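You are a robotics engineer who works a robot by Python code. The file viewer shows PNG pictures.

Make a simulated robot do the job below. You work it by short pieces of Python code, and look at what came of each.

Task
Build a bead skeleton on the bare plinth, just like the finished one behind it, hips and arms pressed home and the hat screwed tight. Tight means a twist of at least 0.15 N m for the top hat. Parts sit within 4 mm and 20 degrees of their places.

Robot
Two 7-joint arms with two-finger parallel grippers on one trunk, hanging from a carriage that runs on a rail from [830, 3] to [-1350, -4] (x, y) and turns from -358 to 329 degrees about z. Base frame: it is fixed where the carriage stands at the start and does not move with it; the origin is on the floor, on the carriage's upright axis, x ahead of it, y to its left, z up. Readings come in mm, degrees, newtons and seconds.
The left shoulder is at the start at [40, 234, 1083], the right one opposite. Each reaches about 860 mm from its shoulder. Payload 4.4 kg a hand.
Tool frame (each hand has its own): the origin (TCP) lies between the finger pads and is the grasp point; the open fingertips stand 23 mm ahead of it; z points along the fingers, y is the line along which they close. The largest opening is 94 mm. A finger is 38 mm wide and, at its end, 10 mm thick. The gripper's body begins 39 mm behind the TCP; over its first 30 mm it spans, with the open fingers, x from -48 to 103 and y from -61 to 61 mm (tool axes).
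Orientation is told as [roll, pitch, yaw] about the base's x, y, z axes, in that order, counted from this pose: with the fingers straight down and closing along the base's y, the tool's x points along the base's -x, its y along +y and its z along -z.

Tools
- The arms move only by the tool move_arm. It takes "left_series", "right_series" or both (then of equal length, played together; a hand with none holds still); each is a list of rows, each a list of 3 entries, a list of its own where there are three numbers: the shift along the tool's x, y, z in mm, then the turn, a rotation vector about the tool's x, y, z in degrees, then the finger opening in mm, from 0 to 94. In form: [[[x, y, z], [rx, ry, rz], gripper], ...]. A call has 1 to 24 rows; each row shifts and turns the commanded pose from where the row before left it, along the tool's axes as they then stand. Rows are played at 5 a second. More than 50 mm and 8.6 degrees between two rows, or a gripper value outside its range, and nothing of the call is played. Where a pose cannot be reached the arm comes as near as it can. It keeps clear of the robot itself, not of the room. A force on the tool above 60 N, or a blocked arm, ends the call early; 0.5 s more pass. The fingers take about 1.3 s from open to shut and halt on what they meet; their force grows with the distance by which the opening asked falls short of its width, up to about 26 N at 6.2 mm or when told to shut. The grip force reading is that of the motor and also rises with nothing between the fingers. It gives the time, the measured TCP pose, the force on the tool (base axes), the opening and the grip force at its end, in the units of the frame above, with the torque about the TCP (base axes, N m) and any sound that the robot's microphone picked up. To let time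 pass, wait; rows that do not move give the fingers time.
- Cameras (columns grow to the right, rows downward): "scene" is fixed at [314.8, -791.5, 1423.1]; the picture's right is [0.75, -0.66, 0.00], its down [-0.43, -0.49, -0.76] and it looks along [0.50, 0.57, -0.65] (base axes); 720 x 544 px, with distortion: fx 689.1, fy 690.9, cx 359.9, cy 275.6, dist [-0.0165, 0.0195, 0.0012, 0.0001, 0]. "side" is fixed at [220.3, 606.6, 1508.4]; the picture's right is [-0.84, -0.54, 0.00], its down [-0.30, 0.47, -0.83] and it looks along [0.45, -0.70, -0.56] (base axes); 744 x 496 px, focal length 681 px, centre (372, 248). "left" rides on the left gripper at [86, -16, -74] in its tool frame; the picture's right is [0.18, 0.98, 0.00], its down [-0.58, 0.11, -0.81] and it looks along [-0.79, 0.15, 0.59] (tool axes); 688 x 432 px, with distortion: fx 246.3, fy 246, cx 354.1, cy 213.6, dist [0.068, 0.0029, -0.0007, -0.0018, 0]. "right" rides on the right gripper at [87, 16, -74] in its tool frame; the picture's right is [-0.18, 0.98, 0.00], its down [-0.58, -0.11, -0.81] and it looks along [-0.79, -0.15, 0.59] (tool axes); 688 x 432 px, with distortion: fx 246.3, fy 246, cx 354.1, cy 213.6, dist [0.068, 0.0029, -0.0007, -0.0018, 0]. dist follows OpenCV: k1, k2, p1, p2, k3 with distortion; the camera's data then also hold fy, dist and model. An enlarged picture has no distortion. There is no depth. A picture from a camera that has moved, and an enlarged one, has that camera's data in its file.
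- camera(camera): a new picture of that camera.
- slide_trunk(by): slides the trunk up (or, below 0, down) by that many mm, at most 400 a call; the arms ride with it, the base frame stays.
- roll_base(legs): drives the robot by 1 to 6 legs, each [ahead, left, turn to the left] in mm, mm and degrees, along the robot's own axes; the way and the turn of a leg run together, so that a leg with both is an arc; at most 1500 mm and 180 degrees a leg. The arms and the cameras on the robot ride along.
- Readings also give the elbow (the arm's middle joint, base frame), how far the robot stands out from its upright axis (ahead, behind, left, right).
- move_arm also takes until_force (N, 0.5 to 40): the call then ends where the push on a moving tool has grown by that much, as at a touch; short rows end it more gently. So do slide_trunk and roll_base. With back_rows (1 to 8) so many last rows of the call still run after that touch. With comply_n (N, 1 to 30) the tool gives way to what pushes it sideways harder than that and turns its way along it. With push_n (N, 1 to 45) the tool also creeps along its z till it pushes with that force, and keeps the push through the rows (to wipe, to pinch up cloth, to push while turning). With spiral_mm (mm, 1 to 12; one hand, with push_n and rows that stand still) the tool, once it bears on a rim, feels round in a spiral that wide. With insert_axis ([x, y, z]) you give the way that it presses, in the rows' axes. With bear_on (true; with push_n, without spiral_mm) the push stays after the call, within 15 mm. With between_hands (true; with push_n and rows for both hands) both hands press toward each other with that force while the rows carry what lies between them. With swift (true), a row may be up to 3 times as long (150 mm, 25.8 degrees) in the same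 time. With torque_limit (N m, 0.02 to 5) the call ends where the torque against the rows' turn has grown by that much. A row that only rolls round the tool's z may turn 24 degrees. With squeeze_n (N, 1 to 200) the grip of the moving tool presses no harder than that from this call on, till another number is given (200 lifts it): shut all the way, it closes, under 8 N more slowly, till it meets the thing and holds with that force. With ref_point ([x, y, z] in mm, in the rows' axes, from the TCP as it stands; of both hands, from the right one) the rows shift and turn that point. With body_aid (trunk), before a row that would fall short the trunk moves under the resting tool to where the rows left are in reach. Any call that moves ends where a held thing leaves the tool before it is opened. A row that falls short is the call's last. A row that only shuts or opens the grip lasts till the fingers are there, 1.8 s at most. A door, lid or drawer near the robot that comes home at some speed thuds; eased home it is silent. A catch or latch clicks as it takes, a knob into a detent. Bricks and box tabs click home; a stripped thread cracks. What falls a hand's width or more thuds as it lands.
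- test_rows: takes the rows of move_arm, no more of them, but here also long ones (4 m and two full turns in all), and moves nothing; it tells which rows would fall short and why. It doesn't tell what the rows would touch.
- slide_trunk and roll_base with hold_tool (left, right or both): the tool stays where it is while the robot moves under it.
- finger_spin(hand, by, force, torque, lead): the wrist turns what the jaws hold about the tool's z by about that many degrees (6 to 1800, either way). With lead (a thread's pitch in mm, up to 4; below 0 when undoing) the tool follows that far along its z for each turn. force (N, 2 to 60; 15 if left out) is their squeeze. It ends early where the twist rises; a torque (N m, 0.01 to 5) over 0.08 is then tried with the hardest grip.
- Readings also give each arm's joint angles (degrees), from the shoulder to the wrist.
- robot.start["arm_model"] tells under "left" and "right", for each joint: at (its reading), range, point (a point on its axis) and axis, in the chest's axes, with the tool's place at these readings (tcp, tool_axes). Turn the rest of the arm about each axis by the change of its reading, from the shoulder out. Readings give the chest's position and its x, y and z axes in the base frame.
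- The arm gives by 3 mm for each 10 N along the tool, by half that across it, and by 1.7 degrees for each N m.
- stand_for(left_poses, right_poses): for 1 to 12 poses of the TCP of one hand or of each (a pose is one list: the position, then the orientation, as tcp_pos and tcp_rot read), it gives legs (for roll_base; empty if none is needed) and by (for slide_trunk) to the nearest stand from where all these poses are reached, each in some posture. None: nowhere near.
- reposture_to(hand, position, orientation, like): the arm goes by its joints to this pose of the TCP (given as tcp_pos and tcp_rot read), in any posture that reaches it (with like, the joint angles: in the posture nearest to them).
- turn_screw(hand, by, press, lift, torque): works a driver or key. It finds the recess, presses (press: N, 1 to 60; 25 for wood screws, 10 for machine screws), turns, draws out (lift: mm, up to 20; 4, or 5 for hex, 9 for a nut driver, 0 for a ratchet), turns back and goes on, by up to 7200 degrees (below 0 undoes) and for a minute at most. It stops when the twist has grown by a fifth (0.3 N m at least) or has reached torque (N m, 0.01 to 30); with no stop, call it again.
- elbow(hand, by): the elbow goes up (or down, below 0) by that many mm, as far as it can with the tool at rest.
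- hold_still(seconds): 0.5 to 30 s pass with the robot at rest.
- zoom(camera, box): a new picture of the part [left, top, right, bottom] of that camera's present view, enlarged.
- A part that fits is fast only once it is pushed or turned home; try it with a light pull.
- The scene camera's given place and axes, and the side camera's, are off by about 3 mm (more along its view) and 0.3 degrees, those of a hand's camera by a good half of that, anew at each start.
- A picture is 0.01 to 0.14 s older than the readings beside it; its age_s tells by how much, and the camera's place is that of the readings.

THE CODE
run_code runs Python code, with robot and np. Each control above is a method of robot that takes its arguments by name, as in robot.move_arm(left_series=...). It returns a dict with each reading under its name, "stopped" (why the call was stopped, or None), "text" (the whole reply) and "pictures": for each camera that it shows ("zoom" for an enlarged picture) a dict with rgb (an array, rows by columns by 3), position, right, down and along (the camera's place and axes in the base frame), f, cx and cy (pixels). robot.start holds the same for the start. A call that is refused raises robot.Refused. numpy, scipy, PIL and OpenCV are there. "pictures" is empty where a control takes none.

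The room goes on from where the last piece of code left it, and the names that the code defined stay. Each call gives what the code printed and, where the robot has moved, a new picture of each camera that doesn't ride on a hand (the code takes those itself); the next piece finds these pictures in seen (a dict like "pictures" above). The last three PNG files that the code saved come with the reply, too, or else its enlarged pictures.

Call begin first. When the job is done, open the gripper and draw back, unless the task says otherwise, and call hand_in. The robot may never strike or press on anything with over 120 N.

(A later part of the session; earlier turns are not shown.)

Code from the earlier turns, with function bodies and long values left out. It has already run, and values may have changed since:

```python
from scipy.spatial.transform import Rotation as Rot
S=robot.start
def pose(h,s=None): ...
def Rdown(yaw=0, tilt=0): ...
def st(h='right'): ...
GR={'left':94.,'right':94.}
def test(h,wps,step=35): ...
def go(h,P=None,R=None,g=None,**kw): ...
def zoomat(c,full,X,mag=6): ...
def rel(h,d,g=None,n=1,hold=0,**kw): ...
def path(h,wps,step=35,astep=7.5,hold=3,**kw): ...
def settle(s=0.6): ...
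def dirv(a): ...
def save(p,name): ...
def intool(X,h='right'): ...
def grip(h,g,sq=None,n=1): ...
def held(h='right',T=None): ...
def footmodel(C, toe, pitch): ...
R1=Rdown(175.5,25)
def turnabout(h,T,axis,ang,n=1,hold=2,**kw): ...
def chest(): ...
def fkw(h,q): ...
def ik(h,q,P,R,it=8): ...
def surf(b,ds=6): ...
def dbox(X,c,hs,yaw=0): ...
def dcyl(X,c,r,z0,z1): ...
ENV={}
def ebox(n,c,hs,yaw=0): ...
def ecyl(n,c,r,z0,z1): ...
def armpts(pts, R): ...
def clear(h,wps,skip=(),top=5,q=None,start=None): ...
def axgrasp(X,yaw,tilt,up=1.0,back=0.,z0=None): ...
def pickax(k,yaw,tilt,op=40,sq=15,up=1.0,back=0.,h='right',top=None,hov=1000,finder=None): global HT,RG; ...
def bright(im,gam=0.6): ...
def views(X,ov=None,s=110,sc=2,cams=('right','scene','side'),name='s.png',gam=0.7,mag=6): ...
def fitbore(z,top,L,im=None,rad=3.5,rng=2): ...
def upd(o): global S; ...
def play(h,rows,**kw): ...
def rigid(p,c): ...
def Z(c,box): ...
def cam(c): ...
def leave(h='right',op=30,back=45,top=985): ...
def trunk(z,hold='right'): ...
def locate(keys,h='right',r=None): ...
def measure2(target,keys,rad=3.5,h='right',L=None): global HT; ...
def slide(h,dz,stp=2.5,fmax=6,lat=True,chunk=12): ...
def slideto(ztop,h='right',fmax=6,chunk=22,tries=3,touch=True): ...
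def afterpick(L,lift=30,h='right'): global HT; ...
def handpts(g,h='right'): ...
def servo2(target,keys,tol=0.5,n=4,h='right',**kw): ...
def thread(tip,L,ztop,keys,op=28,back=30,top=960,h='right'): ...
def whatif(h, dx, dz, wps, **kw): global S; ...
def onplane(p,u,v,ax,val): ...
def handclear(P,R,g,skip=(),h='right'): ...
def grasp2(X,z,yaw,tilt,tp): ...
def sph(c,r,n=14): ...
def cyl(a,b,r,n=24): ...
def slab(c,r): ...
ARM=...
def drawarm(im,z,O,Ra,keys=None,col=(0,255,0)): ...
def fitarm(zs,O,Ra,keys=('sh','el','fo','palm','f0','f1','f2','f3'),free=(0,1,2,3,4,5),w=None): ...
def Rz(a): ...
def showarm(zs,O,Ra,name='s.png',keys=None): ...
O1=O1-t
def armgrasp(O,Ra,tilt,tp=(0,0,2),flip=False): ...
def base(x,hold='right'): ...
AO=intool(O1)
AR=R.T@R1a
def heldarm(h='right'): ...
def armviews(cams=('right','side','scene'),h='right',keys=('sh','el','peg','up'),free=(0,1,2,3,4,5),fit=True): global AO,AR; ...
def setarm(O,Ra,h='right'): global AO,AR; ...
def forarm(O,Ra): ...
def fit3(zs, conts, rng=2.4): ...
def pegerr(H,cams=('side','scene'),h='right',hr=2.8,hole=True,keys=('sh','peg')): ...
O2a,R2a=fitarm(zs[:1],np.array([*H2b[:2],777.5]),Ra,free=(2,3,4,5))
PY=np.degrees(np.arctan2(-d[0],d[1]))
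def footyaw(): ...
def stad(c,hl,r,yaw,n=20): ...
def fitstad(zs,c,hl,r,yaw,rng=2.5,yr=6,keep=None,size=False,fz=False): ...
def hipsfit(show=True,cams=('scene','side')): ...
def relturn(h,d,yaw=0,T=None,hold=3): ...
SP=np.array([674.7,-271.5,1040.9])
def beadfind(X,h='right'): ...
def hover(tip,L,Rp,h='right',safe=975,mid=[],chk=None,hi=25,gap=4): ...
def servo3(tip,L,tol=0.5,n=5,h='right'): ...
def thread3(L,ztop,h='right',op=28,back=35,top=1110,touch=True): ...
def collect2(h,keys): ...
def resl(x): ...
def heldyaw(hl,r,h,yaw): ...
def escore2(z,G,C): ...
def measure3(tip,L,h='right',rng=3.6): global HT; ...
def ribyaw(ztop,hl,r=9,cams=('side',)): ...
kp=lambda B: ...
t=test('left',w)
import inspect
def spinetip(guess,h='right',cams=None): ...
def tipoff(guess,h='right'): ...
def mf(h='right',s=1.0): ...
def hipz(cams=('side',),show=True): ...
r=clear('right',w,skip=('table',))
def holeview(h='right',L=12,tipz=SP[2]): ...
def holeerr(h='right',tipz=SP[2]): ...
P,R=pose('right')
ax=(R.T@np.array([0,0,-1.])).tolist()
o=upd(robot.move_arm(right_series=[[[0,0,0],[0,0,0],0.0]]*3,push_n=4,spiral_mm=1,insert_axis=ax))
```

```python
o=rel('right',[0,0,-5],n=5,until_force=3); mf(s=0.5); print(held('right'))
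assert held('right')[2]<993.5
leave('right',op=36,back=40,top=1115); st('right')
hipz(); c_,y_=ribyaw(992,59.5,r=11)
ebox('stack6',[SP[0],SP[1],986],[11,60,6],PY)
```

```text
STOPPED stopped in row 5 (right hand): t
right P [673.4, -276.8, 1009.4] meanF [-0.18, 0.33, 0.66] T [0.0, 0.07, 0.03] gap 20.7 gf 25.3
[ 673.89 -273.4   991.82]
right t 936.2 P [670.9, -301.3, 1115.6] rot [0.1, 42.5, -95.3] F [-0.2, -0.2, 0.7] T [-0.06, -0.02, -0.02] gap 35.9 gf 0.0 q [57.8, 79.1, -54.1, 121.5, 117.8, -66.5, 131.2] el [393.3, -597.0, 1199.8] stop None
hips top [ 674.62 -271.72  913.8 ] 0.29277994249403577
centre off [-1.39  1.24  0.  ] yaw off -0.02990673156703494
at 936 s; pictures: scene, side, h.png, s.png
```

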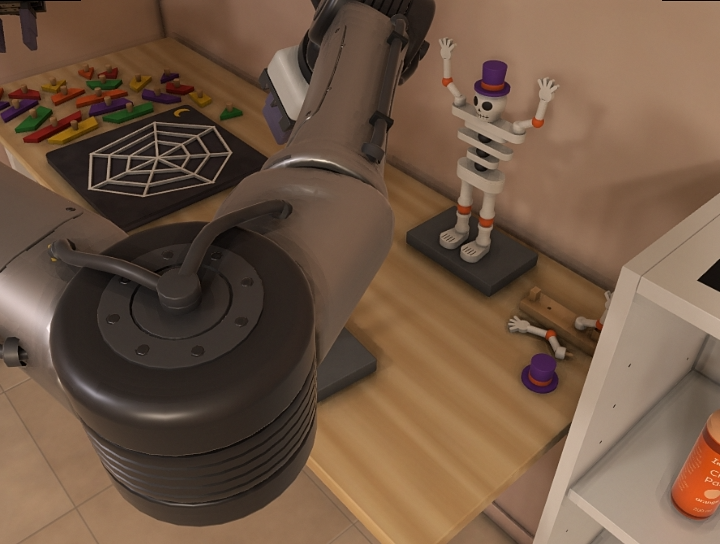

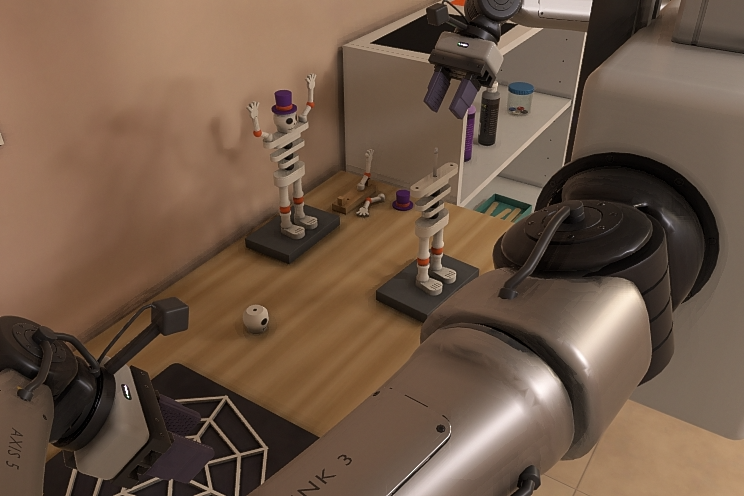

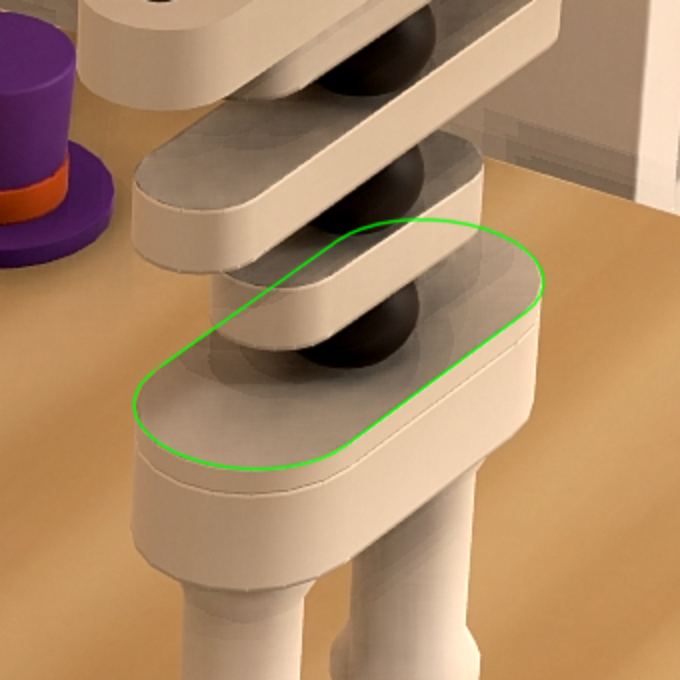

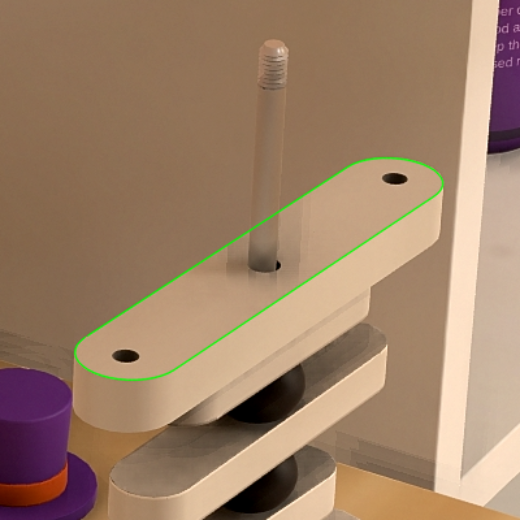

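```python
print(ARM)
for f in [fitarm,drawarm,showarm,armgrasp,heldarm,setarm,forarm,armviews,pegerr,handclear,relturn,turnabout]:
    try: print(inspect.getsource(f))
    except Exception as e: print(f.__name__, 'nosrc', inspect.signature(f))
print(O2a,R2a)
zs=views([945,-470,790],cams=('scene','side'),s=240,sc=1.6)
```

```text
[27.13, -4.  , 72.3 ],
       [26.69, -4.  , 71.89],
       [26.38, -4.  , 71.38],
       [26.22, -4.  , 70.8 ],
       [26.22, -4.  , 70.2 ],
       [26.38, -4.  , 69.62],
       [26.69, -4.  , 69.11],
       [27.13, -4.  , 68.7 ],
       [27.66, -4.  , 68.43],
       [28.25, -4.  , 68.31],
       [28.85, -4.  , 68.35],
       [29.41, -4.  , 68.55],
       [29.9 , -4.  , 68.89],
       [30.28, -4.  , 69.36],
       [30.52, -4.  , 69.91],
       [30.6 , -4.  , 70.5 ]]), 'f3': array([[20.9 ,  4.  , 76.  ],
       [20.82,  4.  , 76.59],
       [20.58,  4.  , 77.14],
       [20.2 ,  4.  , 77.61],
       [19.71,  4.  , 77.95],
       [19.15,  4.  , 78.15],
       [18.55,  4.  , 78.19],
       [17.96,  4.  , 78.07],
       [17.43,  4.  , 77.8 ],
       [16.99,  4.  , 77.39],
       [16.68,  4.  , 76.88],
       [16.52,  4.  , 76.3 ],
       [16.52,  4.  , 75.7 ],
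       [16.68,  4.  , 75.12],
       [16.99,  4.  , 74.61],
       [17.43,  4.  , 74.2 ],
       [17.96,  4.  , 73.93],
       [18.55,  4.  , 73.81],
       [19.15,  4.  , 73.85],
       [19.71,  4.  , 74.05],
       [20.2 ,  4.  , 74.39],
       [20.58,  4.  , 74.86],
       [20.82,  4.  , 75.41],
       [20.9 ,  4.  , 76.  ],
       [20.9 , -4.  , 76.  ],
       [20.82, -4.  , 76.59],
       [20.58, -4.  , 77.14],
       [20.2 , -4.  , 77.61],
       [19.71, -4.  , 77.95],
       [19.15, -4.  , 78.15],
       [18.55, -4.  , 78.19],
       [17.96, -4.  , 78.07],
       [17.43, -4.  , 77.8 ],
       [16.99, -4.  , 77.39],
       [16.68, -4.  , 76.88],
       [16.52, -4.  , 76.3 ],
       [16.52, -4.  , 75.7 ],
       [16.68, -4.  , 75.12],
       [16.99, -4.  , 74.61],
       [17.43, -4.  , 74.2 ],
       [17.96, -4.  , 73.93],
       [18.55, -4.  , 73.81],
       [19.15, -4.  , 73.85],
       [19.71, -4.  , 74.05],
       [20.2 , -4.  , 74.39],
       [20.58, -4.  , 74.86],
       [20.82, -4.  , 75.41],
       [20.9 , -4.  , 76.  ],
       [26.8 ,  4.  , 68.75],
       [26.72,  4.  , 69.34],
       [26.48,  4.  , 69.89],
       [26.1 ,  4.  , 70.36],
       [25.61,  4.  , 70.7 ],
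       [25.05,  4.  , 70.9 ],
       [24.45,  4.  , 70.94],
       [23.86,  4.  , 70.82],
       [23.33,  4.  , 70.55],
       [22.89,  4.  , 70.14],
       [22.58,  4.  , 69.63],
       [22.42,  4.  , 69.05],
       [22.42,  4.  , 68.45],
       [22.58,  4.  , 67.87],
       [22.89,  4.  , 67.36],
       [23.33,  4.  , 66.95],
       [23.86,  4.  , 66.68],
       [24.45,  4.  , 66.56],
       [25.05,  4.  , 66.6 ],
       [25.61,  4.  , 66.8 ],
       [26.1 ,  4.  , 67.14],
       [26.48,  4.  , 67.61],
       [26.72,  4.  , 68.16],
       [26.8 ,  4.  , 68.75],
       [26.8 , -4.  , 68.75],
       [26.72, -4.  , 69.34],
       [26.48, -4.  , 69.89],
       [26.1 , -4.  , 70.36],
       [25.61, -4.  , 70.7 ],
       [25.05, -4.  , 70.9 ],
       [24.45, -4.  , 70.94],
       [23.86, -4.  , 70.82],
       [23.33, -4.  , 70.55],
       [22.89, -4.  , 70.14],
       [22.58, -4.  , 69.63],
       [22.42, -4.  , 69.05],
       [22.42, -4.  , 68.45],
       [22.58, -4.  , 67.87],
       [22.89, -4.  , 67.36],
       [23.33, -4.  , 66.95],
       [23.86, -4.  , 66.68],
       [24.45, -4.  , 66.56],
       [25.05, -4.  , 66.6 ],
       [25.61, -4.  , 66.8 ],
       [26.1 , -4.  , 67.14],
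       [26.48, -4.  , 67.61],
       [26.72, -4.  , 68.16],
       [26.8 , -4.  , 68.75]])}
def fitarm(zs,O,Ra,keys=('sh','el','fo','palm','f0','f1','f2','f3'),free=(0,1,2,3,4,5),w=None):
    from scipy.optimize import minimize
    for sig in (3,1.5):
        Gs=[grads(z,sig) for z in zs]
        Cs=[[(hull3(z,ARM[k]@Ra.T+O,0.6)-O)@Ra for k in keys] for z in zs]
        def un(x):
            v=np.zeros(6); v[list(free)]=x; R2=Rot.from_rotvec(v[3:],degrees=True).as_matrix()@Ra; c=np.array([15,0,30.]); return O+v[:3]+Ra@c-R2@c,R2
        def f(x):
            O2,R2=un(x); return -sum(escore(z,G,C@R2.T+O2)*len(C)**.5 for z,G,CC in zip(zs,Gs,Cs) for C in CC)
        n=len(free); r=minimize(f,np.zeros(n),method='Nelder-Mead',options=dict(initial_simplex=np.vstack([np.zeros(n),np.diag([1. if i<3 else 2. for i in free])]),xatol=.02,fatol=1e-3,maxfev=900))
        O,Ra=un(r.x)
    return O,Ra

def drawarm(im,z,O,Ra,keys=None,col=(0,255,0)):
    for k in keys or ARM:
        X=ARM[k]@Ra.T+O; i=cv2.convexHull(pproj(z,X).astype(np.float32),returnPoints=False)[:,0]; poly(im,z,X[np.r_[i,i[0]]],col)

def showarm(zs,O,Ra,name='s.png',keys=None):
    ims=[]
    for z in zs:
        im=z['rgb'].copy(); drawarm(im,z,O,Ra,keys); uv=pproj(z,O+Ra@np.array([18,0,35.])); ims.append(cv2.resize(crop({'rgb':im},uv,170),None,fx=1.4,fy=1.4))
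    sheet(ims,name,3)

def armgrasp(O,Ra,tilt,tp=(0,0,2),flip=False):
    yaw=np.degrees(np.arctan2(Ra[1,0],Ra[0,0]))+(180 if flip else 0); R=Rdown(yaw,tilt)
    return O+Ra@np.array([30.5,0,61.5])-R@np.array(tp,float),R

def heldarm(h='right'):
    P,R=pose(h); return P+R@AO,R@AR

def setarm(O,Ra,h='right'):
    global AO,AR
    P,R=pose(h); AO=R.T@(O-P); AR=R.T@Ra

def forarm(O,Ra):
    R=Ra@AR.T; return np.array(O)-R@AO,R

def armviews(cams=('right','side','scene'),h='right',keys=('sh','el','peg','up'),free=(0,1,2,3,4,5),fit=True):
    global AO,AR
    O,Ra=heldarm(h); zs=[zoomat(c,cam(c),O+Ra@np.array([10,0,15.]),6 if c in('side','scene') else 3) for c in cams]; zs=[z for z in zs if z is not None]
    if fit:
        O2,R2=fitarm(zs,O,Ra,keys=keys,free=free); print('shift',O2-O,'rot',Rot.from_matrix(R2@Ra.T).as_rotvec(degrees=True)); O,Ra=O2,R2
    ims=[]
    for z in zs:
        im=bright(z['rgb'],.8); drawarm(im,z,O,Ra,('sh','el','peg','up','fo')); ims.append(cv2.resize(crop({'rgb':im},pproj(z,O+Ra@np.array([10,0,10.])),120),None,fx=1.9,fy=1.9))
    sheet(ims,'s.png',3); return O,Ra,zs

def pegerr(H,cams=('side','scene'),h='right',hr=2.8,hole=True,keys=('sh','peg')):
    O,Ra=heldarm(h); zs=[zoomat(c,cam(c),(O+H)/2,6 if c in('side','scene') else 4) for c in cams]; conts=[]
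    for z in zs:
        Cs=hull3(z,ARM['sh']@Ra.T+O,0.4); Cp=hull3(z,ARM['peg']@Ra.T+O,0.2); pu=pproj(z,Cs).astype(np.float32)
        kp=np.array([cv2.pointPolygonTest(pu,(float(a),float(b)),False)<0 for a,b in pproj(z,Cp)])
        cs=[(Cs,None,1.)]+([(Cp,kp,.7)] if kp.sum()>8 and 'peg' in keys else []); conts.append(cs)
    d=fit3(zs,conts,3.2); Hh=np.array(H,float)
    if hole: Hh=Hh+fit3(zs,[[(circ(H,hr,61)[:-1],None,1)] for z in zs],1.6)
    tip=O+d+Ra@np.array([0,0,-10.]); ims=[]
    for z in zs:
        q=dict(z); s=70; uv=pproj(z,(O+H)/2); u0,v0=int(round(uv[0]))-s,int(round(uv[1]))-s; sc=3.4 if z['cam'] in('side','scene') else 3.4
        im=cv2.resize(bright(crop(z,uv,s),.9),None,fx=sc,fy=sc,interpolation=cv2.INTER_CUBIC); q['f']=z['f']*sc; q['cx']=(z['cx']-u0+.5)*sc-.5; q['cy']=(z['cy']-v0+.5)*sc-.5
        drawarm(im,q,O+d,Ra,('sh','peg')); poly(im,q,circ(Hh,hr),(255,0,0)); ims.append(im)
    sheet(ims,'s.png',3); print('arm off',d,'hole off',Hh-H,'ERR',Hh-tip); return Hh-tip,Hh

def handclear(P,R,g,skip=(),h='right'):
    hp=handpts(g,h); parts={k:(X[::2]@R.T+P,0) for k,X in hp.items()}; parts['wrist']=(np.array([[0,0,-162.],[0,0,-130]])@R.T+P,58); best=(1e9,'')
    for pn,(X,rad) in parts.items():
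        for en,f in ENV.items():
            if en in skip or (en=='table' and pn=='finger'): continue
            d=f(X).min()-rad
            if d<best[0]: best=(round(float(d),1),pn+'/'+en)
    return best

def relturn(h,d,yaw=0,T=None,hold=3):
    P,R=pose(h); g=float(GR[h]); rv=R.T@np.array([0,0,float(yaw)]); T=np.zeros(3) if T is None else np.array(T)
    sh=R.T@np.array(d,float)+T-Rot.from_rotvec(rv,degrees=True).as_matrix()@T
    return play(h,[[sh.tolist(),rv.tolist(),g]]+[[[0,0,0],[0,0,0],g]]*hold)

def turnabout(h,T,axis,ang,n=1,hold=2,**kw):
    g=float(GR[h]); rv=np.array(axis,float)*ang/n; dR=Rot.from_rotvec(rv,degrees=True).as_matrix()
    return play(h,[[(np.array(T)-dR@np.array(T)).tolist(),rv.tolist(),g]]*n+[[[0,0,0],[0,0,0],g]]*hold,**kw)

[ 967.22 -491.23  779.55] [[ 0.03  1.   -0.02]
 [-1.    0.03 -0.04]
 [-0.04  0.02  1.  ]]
at 936 s; pictures: s.png
```

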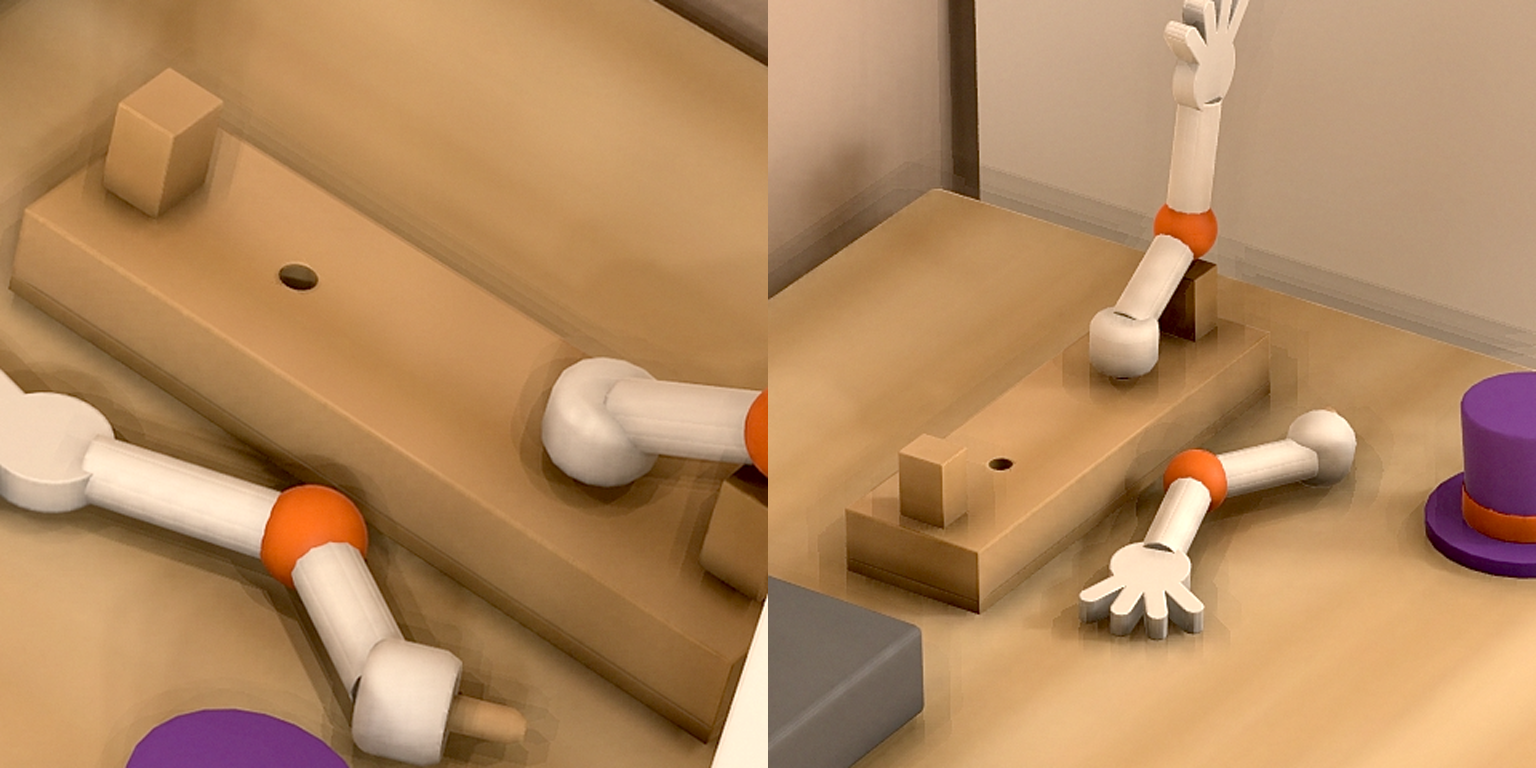

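```python
print(S['stands out'],S['chest position'])
HL=np.array([SP[0],SP[1],992.])+50*dirv(90+PY); HR=np.array([SP[0],SP[1],992.])-50*dirv(90+PY); print(HL,HR)
Pg,Rg=armgrasp(O2a,Rz(-90),-22); RaL=Rz(90+PY); Pf,Rf=armgrasp(HL,RaL,-22)
P,R=pose('right')
w=[([800,-430,1120],Rdown(-90,0),26),([Pg[0]-30,Pg[1]+25,1000],Rg,26),(Pg+[0,0,60],Rg,26),(Pg,Rg,26)]
w2=w+[(Pg+[0,0,60],Rg,26),([Pg[0]-80,Pg[1]+40,1000],Rg,26),([800,-400,1150],Rdown(-10,-22),26),(Pf+[0,0,80],Rf,26),(Pf,Rf,26)]
for dx,dz in((0,0),(40,0),(80,0),(80,60)):
    print(dx,dz); whatif('right',dx,dz,w,skip=('arm1','arm1b'),top=6); whatif('right',dx,dz,w2,skip=('arm1','arm1b'),top=6)
```

```text
[456.0, 94.0, 671.0, 673.0] [261.9, -0.3, 1234.5]
[ 679.39 -221.72  992.  ] [ 670.01 -321.28  992.  ]
0 0
ikerr 882.7 q [ -66.  147.  -20.   44. -164.  -37.   72.] el [ 597. -446. 1333.] [('cam/marms2', 0), ('cam/marms', 1), ('body/arm1', 11), ('wrist/marms', 16), ('finger/rackb', 25), ('cam/mbody', 25)]
ikerr 882.7 q [ -39.  147.    8.  126. -164.  -15. -102.] el [ 528. -434. 1460.] [('cam/marms2', 0), ('cam/marms', 1), ('wrist/shelf', 3), ('body/arm1', 11), ('wrist/marms', 16), ('fore/shelf', 18)]
40 0
ikerr 4.6 q [ 64.  32. -72.  31.  52. -73.  94.] el [ 646. -409. 1098.] [('cam/marms2', 0), ('cam/marms', 1), ('body/arm1', 11), ('wrist/marms', 18), ('finger/rackb', 25), ('cam/mbody', 25)]
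ikerr 4.6 q [ 66.  61. -68. 134.  88. -77. -14.] el [ 540. -546. 1161.] [('cam/marms2', 0), ('cam/marms', 1), ('body/arm1', 11), ('wrist/marms', 18), ('cam/mbody', 24), ('finger/rackb', 25)]
80 0
ikerr 0.3 q [ 60.  39. -70.  44.  51. -76.  99.] el [ 656. -448. 1090.] [('cam/marms2', 0), ('cam/marms', 1), ('body/arm1', 11), ('wrist/marms', 19), ('finger/rackb', 25), ('cam/mbody', 25)]
ikerr 0.3 q [ 63.  63. -65. 141.  86. -77. -10.] el [ 563. -555. 1157.] [('cam/marms2', 0), ('cam/marms', 1), ('body/arm1', 11), ('wrist/marms', 19), ('cam/mbody', 24), ('finger/rackb', 25)]
80 60
ikerr 0.0 q [ 59.  31. -71.  26.  52. -66.  94.] el [ 676. -399. 1127.] [('cam/marms2', 0), ('cam/marms', 1), ('body/arm1', 11), ('wrist/marms', 19), ('finger/rackb', 25), ('cam/mbody', 25)]
ikerr 0.1 q [ 59.  64. -74. 139.  77. -70. -12.] el [ 555. -556. 1203.] [('cam/marms2', 0), ('cam/marms', 1), ('body/arm1', 11), ('wrist/marms', 19), ('cam/mbody', 24), ('finger/rackb', 25)]
at 936 s; pictures: none, as the robot has not moved
```

```python
for tl in (-22,-18,-15):
    Pg,Rg=armgrasp(O2a,Rz(-90),tl); Pf,Rf=armgrasp(HL,RaL,tl)
    w=[([790,-440,1120],Rdown(-90,0),26),([850,-505,1000],Rg,26),([860,-515,900],Rg,26),(Pg+[0,0,50],Rg,26),(Pg,Rg,26)]
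    w2=w+[(Pg+[0,0,40],Rg,26),([860,-515,900],Rg,26),([830,-490,1000],Rg,26),([790,-450,1150],Rg,26),([740,-330,1160],Rdown(-10,tl),26),(Pf+[0,0,90],Rf,26),(Pf,Rf,26)]
    print(tl); whatif('right',75,0,w,skip=('arm1','arm1b'),top=8); whatif('right',75,0,w2,skip=('arm1','arm1b'),top=8)
```

```text
-22
ikerr 0.0 q [ 61.  38. -69.  42.  51. -76.  98.] el [ 657. -441. 1090.] [('body/arm1', 11), ('wrist/marms', 23), ('finger/rackb', 25), ('wrist/marms2', 35), ('finger/arm2', 37), ('finger/rack', 38), ('cam/mbody', 38), ('finger/shelf', 43)]
ikerr 0.0 q [ 51.  59. -51. 140.  85. -85. -11.] el [ 556. -543. 1117.] [('body/arm1', 11), ('wrist/marms', 23), ('finger/rackb', 25), ('wrist/marms2', 35), ('finger/stack6', 37), ('finger/arm2', 37), ('finger/rack', 38), ('cam/mbody', 38)]
-18
ikerr 0.0 q [ 61.  38. -68.  40.  54. -75.  95.] el [ 657. -442. 1092.] [('body/arm1', 11), ('finger/rackb', 26), ('wrist/marms', 33), ('finger/arm2', 38), ('body/shelf', 39), ('finger/rack', 39), ('cam/marms2', 41), ('cam/mbody', 42)]
ikerr 0.0 q [ 52.  57. -51. 140.  84. -91.  -9.] el [ 568. -534. 1111.] [('body/arm1', 11), ('finger/rackb', 26), ('wrist/marms', 33), ('finger/stack6', 37), ('finger/arm2', 38), ('body/shelf', 39), ('finger/rack', 39), ('cam/marms2', 41)]
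-15
ikerr 0.0 q [ 61.  38. -67.  39.  57. -75.  93.] el [ 657. -442. 1093.] [('body/arm1', 12), ('finger/rackb', 27), ('body/shelf', 35), ('cam/marms2', 36), ('finger/arm2', 39), ('finger/rack', 40), ('wrist/marms', 41), ('fore/shelf', 42)]
ikerr 0.0 q [ 53.  55. -52. 140.  83. -94.  -8.] el [ 577. -527. 1108.] [('body/arm1', 12), ('finger/rackb', 27), ('body/shelf', 35), ('cam/marms2', 36), ('finger/stack6', 37), ('finger/arm2', 39), ('finger/rack', 40), ('wrist/marms', 41)]
at 936 s; pictures: none, as the robot has not moved
```

```python
tl=-18; Pg,Rg=armgrasp(O2a,Rz(-90),tl)
path('right',[([790,-440,1120],Rdown(-90,0),26)],step=25); base(337); st('right'); st('left')
w=[([850,-505,1000],Rg,26),([860,-515,905],Rg,26),(Pg+[0,0,52],Rg,26)]
r=clear('right',w,top=6); assert min(r.values())>8
t=test('right',w); print(t); assert 'every row' in t
path('right',w,step=22); st('right')
zs=[zoomat(c,cam(c),O2a+R2a@np.array([18,0,35.]),6 if c!='right' else 2) for c in('right','side')]
O1,R1=fitarm(zs,O2a,R2a); print(O1,O1-O2a,Rot.from_matrix(R1@Rz(-90).T).as_rotvec(degrees=True)); showarm(zs,O1,R1)
```

```text
chest [336.6, 0.1, 1235.3] None
right t 941.1 P [788.8, -441.2, 1120.8] rot [-0.2, -0.2, -90.0] F [-0.3, -1.1, 0.3] T [-0.01, -0.02, -0.01] gap 25.9 gf 0.2 q [71.7, 74.2, -60.2, 108.1, 89.0, -103.4, 122.8] el [503.8, -588.6, 1209.2] stop None
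left t 941.1 P [676.7, 352.6, 1018.3] rot [0.0, 40.5, 59.8] F [0.0, 1.4, 0.0] T [0.01, 0.0, 0.02] gap 35.6 gf 0.1 q [72.9, 82.0, -87.5, 116.8, -57.4, 77.7, -93.9] el [455.0, 601.4, 1214.6] stop None
ikerr 0.0 q [ 65.  43. -73.  49.  59. -80.  98.] el [ 648. -469. 1122.] [('finger/arm1', 2), ('wrist/marms', 33), ('cam/marms2', 38), ('body/shelf', 39), ('cam/mbody', 42), ('finger/shelf', 44)]
Traceback (most recent call last):
  File "code160", line 4, in <module>
    r=clear('right',w,top=6); assert min(r.values())>8
                                     ^^^^^^^^^^^^^^^^^
AssertionError
at 941 s; pictures: scene, side
```

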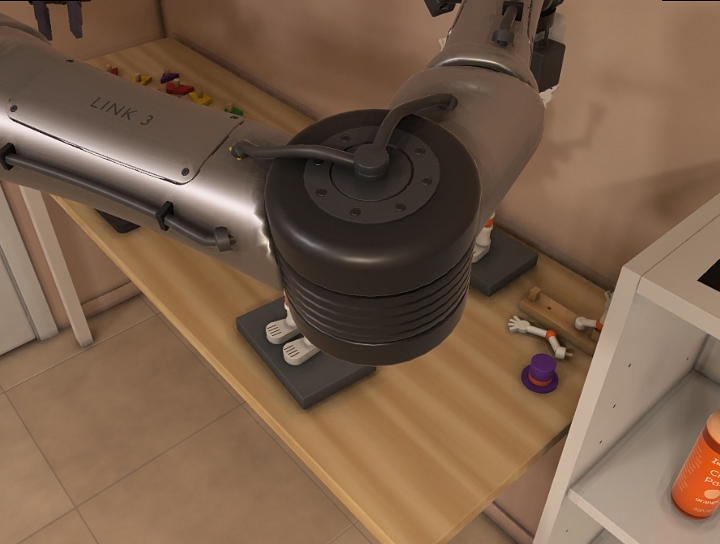

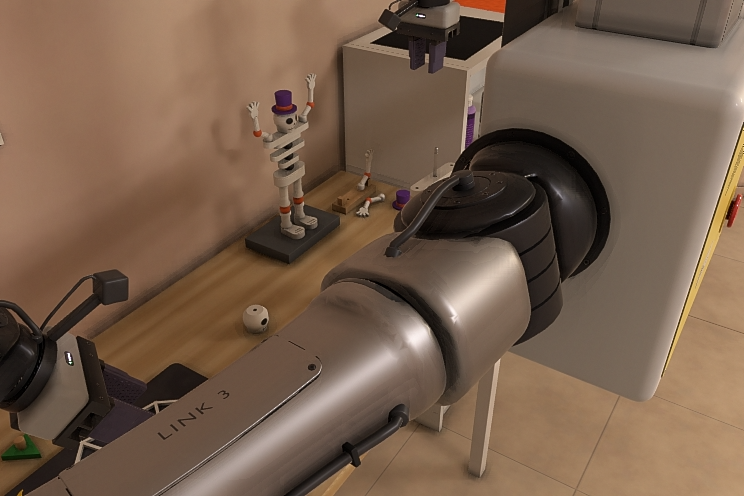

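```python
w=[([850,-505,1000],Rg,26),([860,-515,915],Rg,26),(Pg+[0,0,66],Rg,26)]
r=clear('right',w,top=6); assert min(r.values())>8
t=test('right',w); print(t); assert 'every row' in t
path('right',w,step=22); st('right')
zs=[zoomat(c,cam(c),O2a+R2a@np.array([18,0,35.]),6 if c!='right' else 2) for c in('right','side')]
O1,R1=fitarm(zs,O2a,R2a); print(O1,O1-O2a,Rot.from_matrix(R1@Rz(-90).T).as_rotvec(degrees=True)); showarm(zs,O1,R1)
```

```text
ikerr 0.0 q [ 66.  44. -73.  51.  59. -82.  99.] el [ 646. -474. 1128.] [('finger/arm1', 15), ('cam/marms2', 28), ('wrist/marms', 33), ('body/shelf', 39), ('cam/mbody', 42), ('cam/marms', 43)]
every row is in reach
right t 945.1 P [965.9, -520.8, 909.7] rot [0.2, -18.0, -90.3] F [0.1, -0.2, -0.4] T [-0.01, 0.01, -0.02] gap 25.9 gf 0.1 q [65.0, 44.3, -70.2, 51.7, 57.0, -82.7, 98.7] el [645.9, -472.1, 1127.9] stop None
[ 967.07 -491.42  779.44] [-0.15 -0.19 -0.11] [ 2.53 -3.12  4.84]
at 945 s; pictures: scene, side, s.png
```

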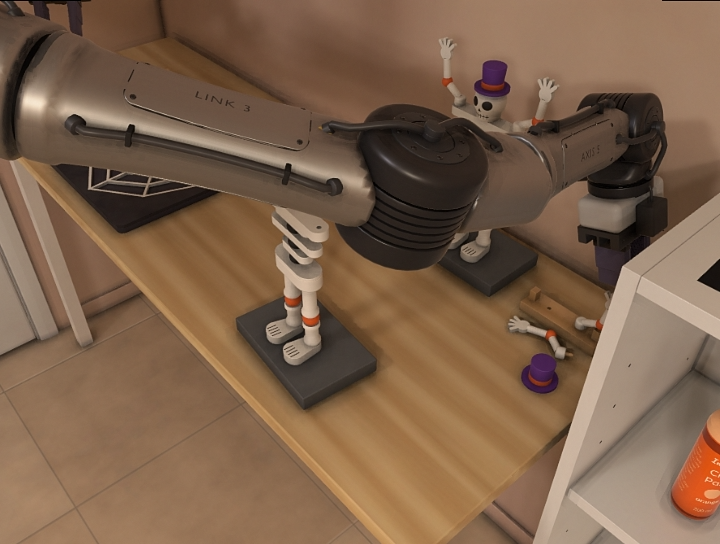

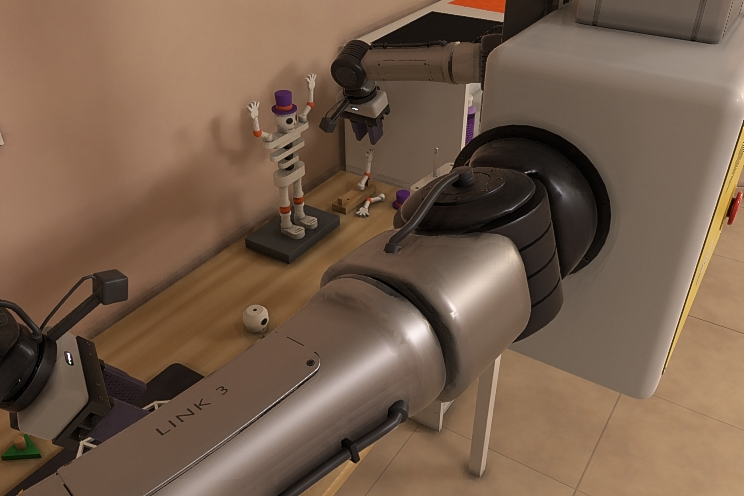

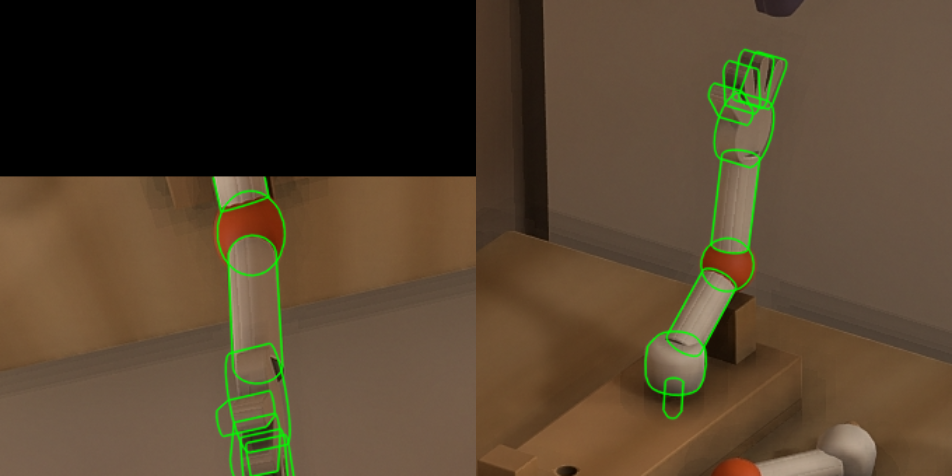

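```python
pc=O1+R1@np.array([30.5,0,61.5]); Rg=Rdown(-88,tl); Pg=pc-Rg@np.array([0,0,2.]); print(Pg)
go('right',Pg+[0,0,30],Rg,step=10)
o=go('right',Pg,Rg,step=4,until_force=3); settle(); st('right')
z=zoomat('right',cam('right'),O1+R1@np.array([18,0,35.]),2); O1b,R1b=fitarm([z],O1,R1,keys=('sh','el','fo','up'),free=(0,)); print('palm in tool',intool(O1b+R1b@np.array([30.5,0,61.5]),'right'))
showarm([z],O1b,R1b)
```

```text
[ 966.43 -524.01  841.42]
right t 949.4 P [966.2, -524.9, 841.5] rot [0.0, -18.0, -88.3] F [0.3, -0.2, -0.3] T [0.02, 0.02, -0.03] gap 25.9 gf 0.1 q [61.0, 38.9, -69.5, 40.6, 55.6, -74.4, 93.4] el [654.4, -445.0, 1092.4] stop None
palm in tool [ 0.87 -0.06  1.8 ]
at 949 s; pictures: scene, side, s.png
```

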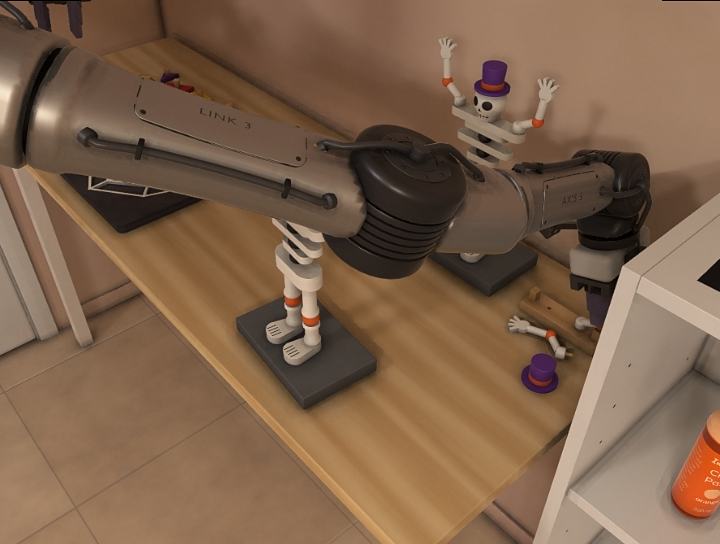

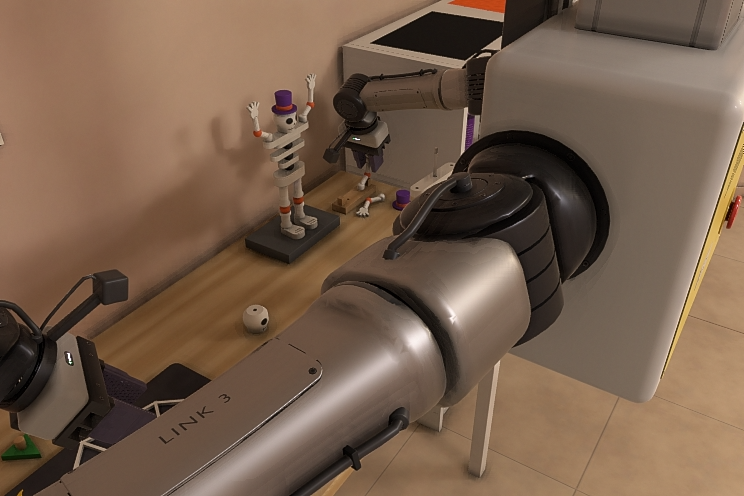

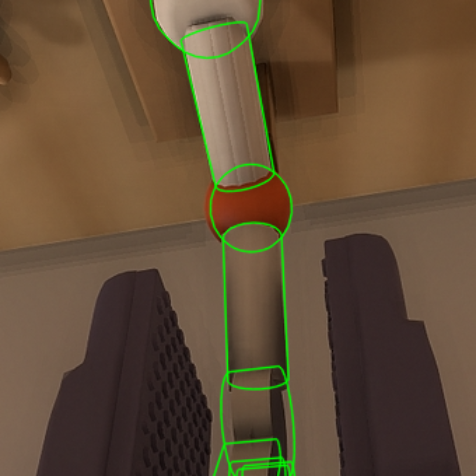

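```python
grip('right',0,200,3); mf(s=0.5)
o=rel('right',[0,0,14],n=7,until_force=5); mf(s=0.5)
assert not o['stopped']
rel('right',[0,0,12],n=2,hold=2)
P,R=pose('right'); Rguess=Rz(-88)@Rot.from_euler('y',2.5,degrees=True).as_matrix(); Og=P+R@np.array([0.9,0,1.8])-Rguess@np.array([30.5,0,61.5]); setarm(Og,Rguess)
O,Ra,zs=armviews(cams=('right','side','scene'),keys=('sh','el','peg','up','fo'))
print(Rot.from_matrix(Ra@Rz(-88).T).as_rotvec(degrees=True))
```

```text
right P [966.1, -525.0, 841.4] meanF [-0.14, -0.12, -0.07] T [-0.02, 0.0, 0.0] gap 8.4 gf 26.0
right P [967.0, -524.6, 856.1] meanF [0.07, -0.19, -0.14] T [0.0, 0.01, 0.01] gap 8.4 gf 25.5
shift [ 2.34 -0.12 -0.  ] rot [-2.2  -1.69 -3.04]
[ 0.3  -1.67 -3.01]
at 954 s; pictures: scene, side, s.png
```

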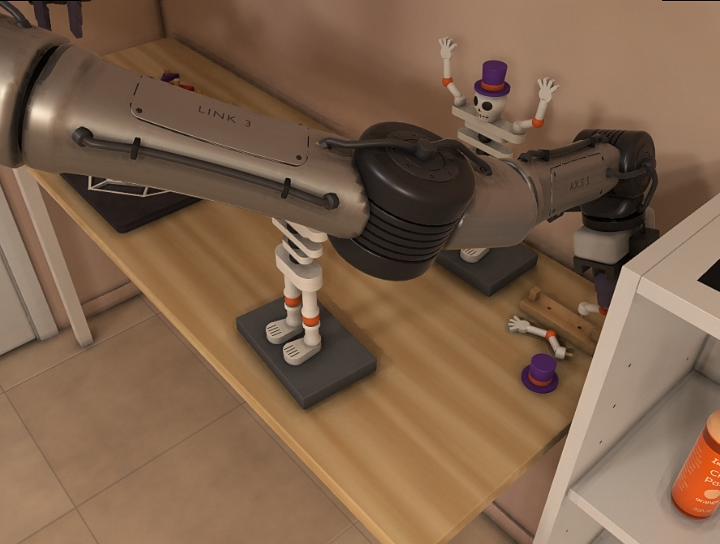

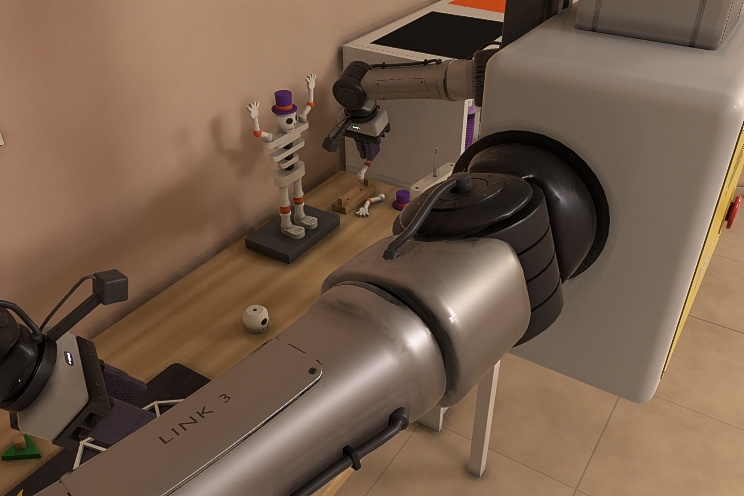

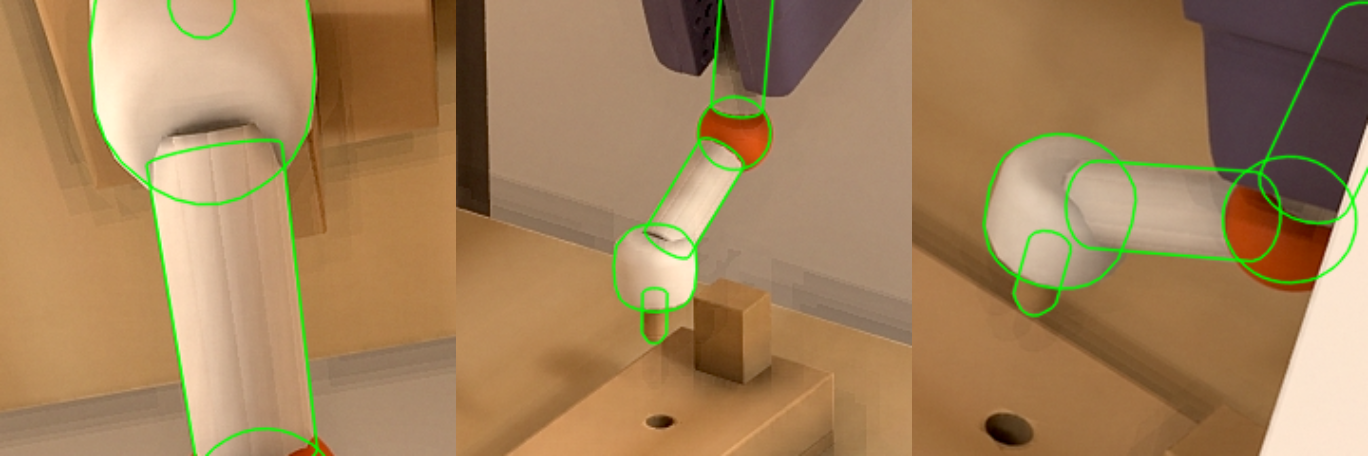

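```python
setarm(O,Ra); print(AO,Rot.from_matrix(AR).as_rotvec(degrees=True))
ENV.pop('arm1',None); ENV.pop('arm1b',None)
P,R=pose('right')
w=[(P+[0,0,20],R,None),([860,-515,915],R,None),([830,-490,1000],R,None),([790,-450,1150],R,None)]
r=clear('right',w,top=5); assert min(r.values())>15
path('right',w,step=22); base(262); st('right')
Pf,Rf=forarm(HL+[0,0,14],RaL)
w=[([740,-330,1165],Rdown(-10,tl),None),(Pf+[0,0,85],Rf,None),(Pf+[0,0,20],Rf,None)]
r=clear('right',w+[(Pf-[0,0,14],Rf,None)],top=6); print(test('right',w+[(Pf-[0,0,14],Rf,None)]))
```

```text
[50.75  2.11 48.87] [   4.05 -161.8     1.79]
ikerr 0.0 q [  84.   72.  -71.  111.   78. -114.  123.] el [ 525. -578. 1229.] [('body/shelf', 36), ('wrist/marms', 36), ('finger/shelf', 41), ('cam/marms2', 42), ('cam/mbody', 44)]
chest [264.0, 0.9, 1238.6] None
right t 961.5 P [792.5, -451.0, 1150.7] rot [0.1, -17.9, -88.2] F [-0.8, 1.1, -0.7] T [-0.01, 0.02, -0.01] gap 8.4 gf 25.9 q [81.4, 61.3, -67.3, 95.5, 70.5, -114.2, 115.8] el [509.9, -547.3, 1217.3] stop None
ikerr 0.0 q [  44.   44.  -38.  127.   78. -103.  -22.] el [ 518. -481. 1053.] [('finger/stack6', 36), ('cam/spine2', 45), ('finger/stack5', 58), ('finger/spine2', 60), ('body/spine2', 61), ('finger/stack3', 73)]
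every row is in reach
at 962 s; pictures: scene, side
```

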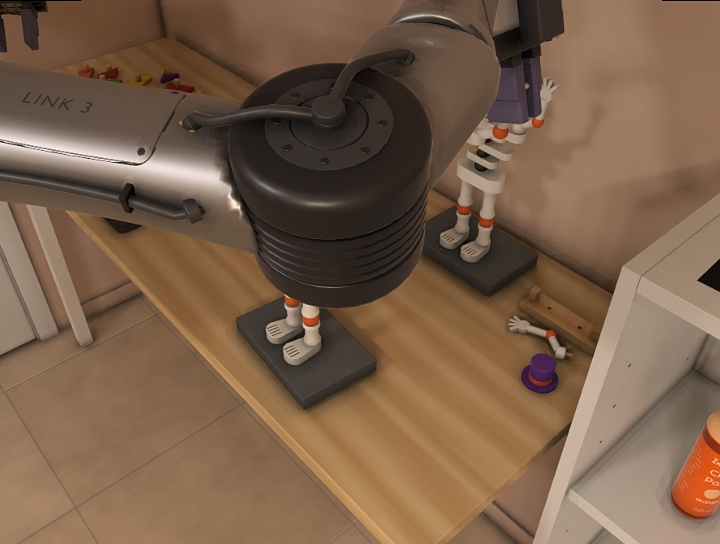

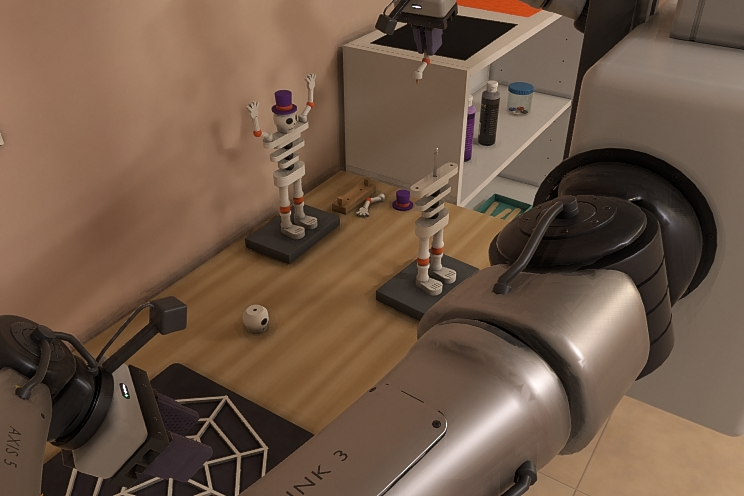

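```python
def ikpath(h,wps,q=None):
    P,R=pose(h); q=np.array(S[h+'_joint angles']) if q is None else q; off=fkw(h,S[h+'_joint angles'])[0]-P
    for P1,R1,g1 in wps:
        R1=R if R1 is None else R1; P1=np.array(P1,float); rv=Rot.from_matrix(R.T@R1).as_rotvec(); n=max(1,int(max(np.linalg.norm(P1-P)/15,np.degrees(np.linalg.norm(rv))/7)))
        for s in np.linspace(0,1,n+1)[1:]: q,e=ik(h,q,P+(P1-P)*s+off,R@Rot.from_rotvec(rv*s).as_matrix())
        P,R=P1,R1
    return q,P,R,off
def bodypts(h,wps):
    q,P,R,off=ikpath(h,wps); parts={k:(X@R.T+P,0) for k,X in handpts(GR[h],h).items()}; parts.update(armpts(fkw(h,q)[2]-off,R)); parts['hand']=(np.linspace(P-70*R[:,2],P-230*R[:,2],8),45); return parts
CP={'side':np.array([220.3,606.6,1508.4]),'scene':np.array([314.8,-791.5,1423.1])}
def los(parts,A,B):
    out={}
    for k,(X,rad) in parts.items():
        d=B-A; t=np.clip((X-A)@d/(d@d),0,1); out[k]=np.linalg.norm(X-A-t[:,None]*d,axis=1).min()-rad
    k=min(out,key=out.get); return k,round(out[k])
def between(pa,pb):
    best=(1e9,)
    for k,(X,r) in pa.items():
        for k2,(Y,r2) in pb.items():
            d=np.linalg.norm(X[::max(1,len(X)//150),None]-Y[None,::max(1,len(Y)//150)],axis=2).min()-r-r2
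            if d<best[0]: best=(round(d),k,k2)
    return best
def lookpose(X,az,el,dist,tilt):
    # left camera placed at azimuth az / elevation el from X, fingers pointing roughly at X
    R=Rdown(az,tilt); C=np.array(X)+dist*(np.cos(np.radians(el))*dirv(az)+[0,0,np.sin(np.radians(el))]); return C-R@np.array([86,-16,-74.]),R
wR=[([740,-330,1165],Rdown(-10,tl),None),(Pf+[0,0,85],Rf,None),(Pf,Rf,None)]
pr=bodypts('right',wR); print('right los',los(pr,CP['side'],HL),los(pr,CP['scene'],HL))
for az,el,dist,tilt in((45,35,200,80),(35,35,200,80),(55,35,200,80),(45,35,200,75),(150,35,200,80)):
    Pl,Rl=lookpose(HL,az,el,dist,tilt); wl=[([750,150,1050],Rdown(55,60),None),(Pl,Rl,None)]
    print(az,el,Pl); clear('left',wl,top=3); pl=bodypts('left',wl); print('   los side',los(pl,CP['side'],HL),'arms',between(pl,pr))
```

```text
right los ('finger', 29) ('fore0', -21)
45 35 [ 742.95 -135.53 1009.17]
ikerr 0.3 q [ 65.   3. -80.  58. -34.  80. -95.] el [ 647.  223. 1087.] [('finger/stack6', 70), ('finger/stack3', 89), ('finger/stack5', 91)]
   los side ('upper', 22) arms (44, 'finger', 'finger')
35 35 [ 756.96 -147.88 1009.17]
ikerr 0.3 q [  68.   -9.  -82.   37.  -34.   98. -102.] el [ 645.  150. 1108.] [('finger/stack6', 70), ('finger/stack3', 87), ('finger/stack5', 89)]
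   los side ('upper', 5) arms (46, 'finger', 'finger')
55 35 [ 727.02 -125.8  1009.17]
ikerr 0.3 q [ 63.  10. -80.  73. -36.  64. -89.] el [ 638.  274. 1072.] [('finger/stack6', 70), ('finger/stack3', 90), ('finger/stack5', 94)]
   los side ('upper', 32) arms (44, 'finger', 'finger')
45 35 [ 749.12 -129.37 1004.49]
ikerr 0.3 q [ 67.   3. -82.  58. -37.  79. -94.] el [ 651.  227. 1096.] [('finger/stack6', 77), ('finger/stack3', 97), ('finger/stack5', 99)]
   los side ('upper', 19) arms (54, 'finger', 'finger')
150 35 [ 579.69 -182.63 1009.17]
ikerr 0.1 q [  82.  -16. -122.  118.   -5. -104.  -64.] el [ 651.  111. 1172.] [('finger/stack6', 70), ('finger/stack3', 85), ('finger/stack5', 86)]
   los side ('upper', -29) arms (62, 'finger', 'finger')
at 962 s; pictures: none, as the robot has not moved
```

```python
Pl,Rl=lookpose(HL,50,35,210,78); wl=[([750,150,1050],Rdown(55,60),None),(Pl,Rl,None)]
r=clear('left',wl,top=3); t=test('left',wl); print(t); assert min(r.values())>30 and 'every row' in t
path('left',wl,step=30); st('left')
w=[([740,-330,1165],Rdown(-10,tl),None),(Pf+[0,0,85],Rf,None),(Pf+[0,0,20],Rf,None)]
path('right',w,step=22); st('right')
O,Ra,zs=armviews(cams=('left','side','right'),keys=('sh','el','peg','up','fo'))
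print(Rot.from_matrix(Ra@RaL.T).as_rotvec(degrees=True)); save(cam('left'),'c.png')
```

```text
ikerr 0.3 q [ 65.   8. -80.  66. -36.  72. -91.] el [ 646.  256. 1086.] [('finger/stack6', 82), ('finger/stack3', 102), ('finger/stack5', 105)]
every row is in reach
pos err [-3.32  0.49 -0.06]
left t 966.0 P [746.0, -121.9, 1013.0] rot [-1.3, 78.0, 48.7] F [-0.2, 0.4, 0.4] T [0.01, -0.01, 0.02] gap 35.6 gf 0.1 q [64.8, 7.4, -79.4, 65.5, -36.9, 73.2, -91.0] el [642.5, 252.5, 1084.0] stop None
right t 972.7 P [680.1, -189.5, 1089.3] rot [-1.6, -18.3, 87.9] F [-0.3, -0.4, -0.6] T [0.01, 0.01, 0.02] gap 8.4 gf 26.4 q [74.5, 56.4, -70.3, 127.3, 91.3, -82.5, -18.1] el [532.1, -530.3, 1186.2] stop None
shift [ 1.71  1.22 -1.11] rot [-1.51 -1.06 -0.14]
[-1.3  -0.9   0.04]
at 973 s; pictures: scene, side, s.png, c.png
```

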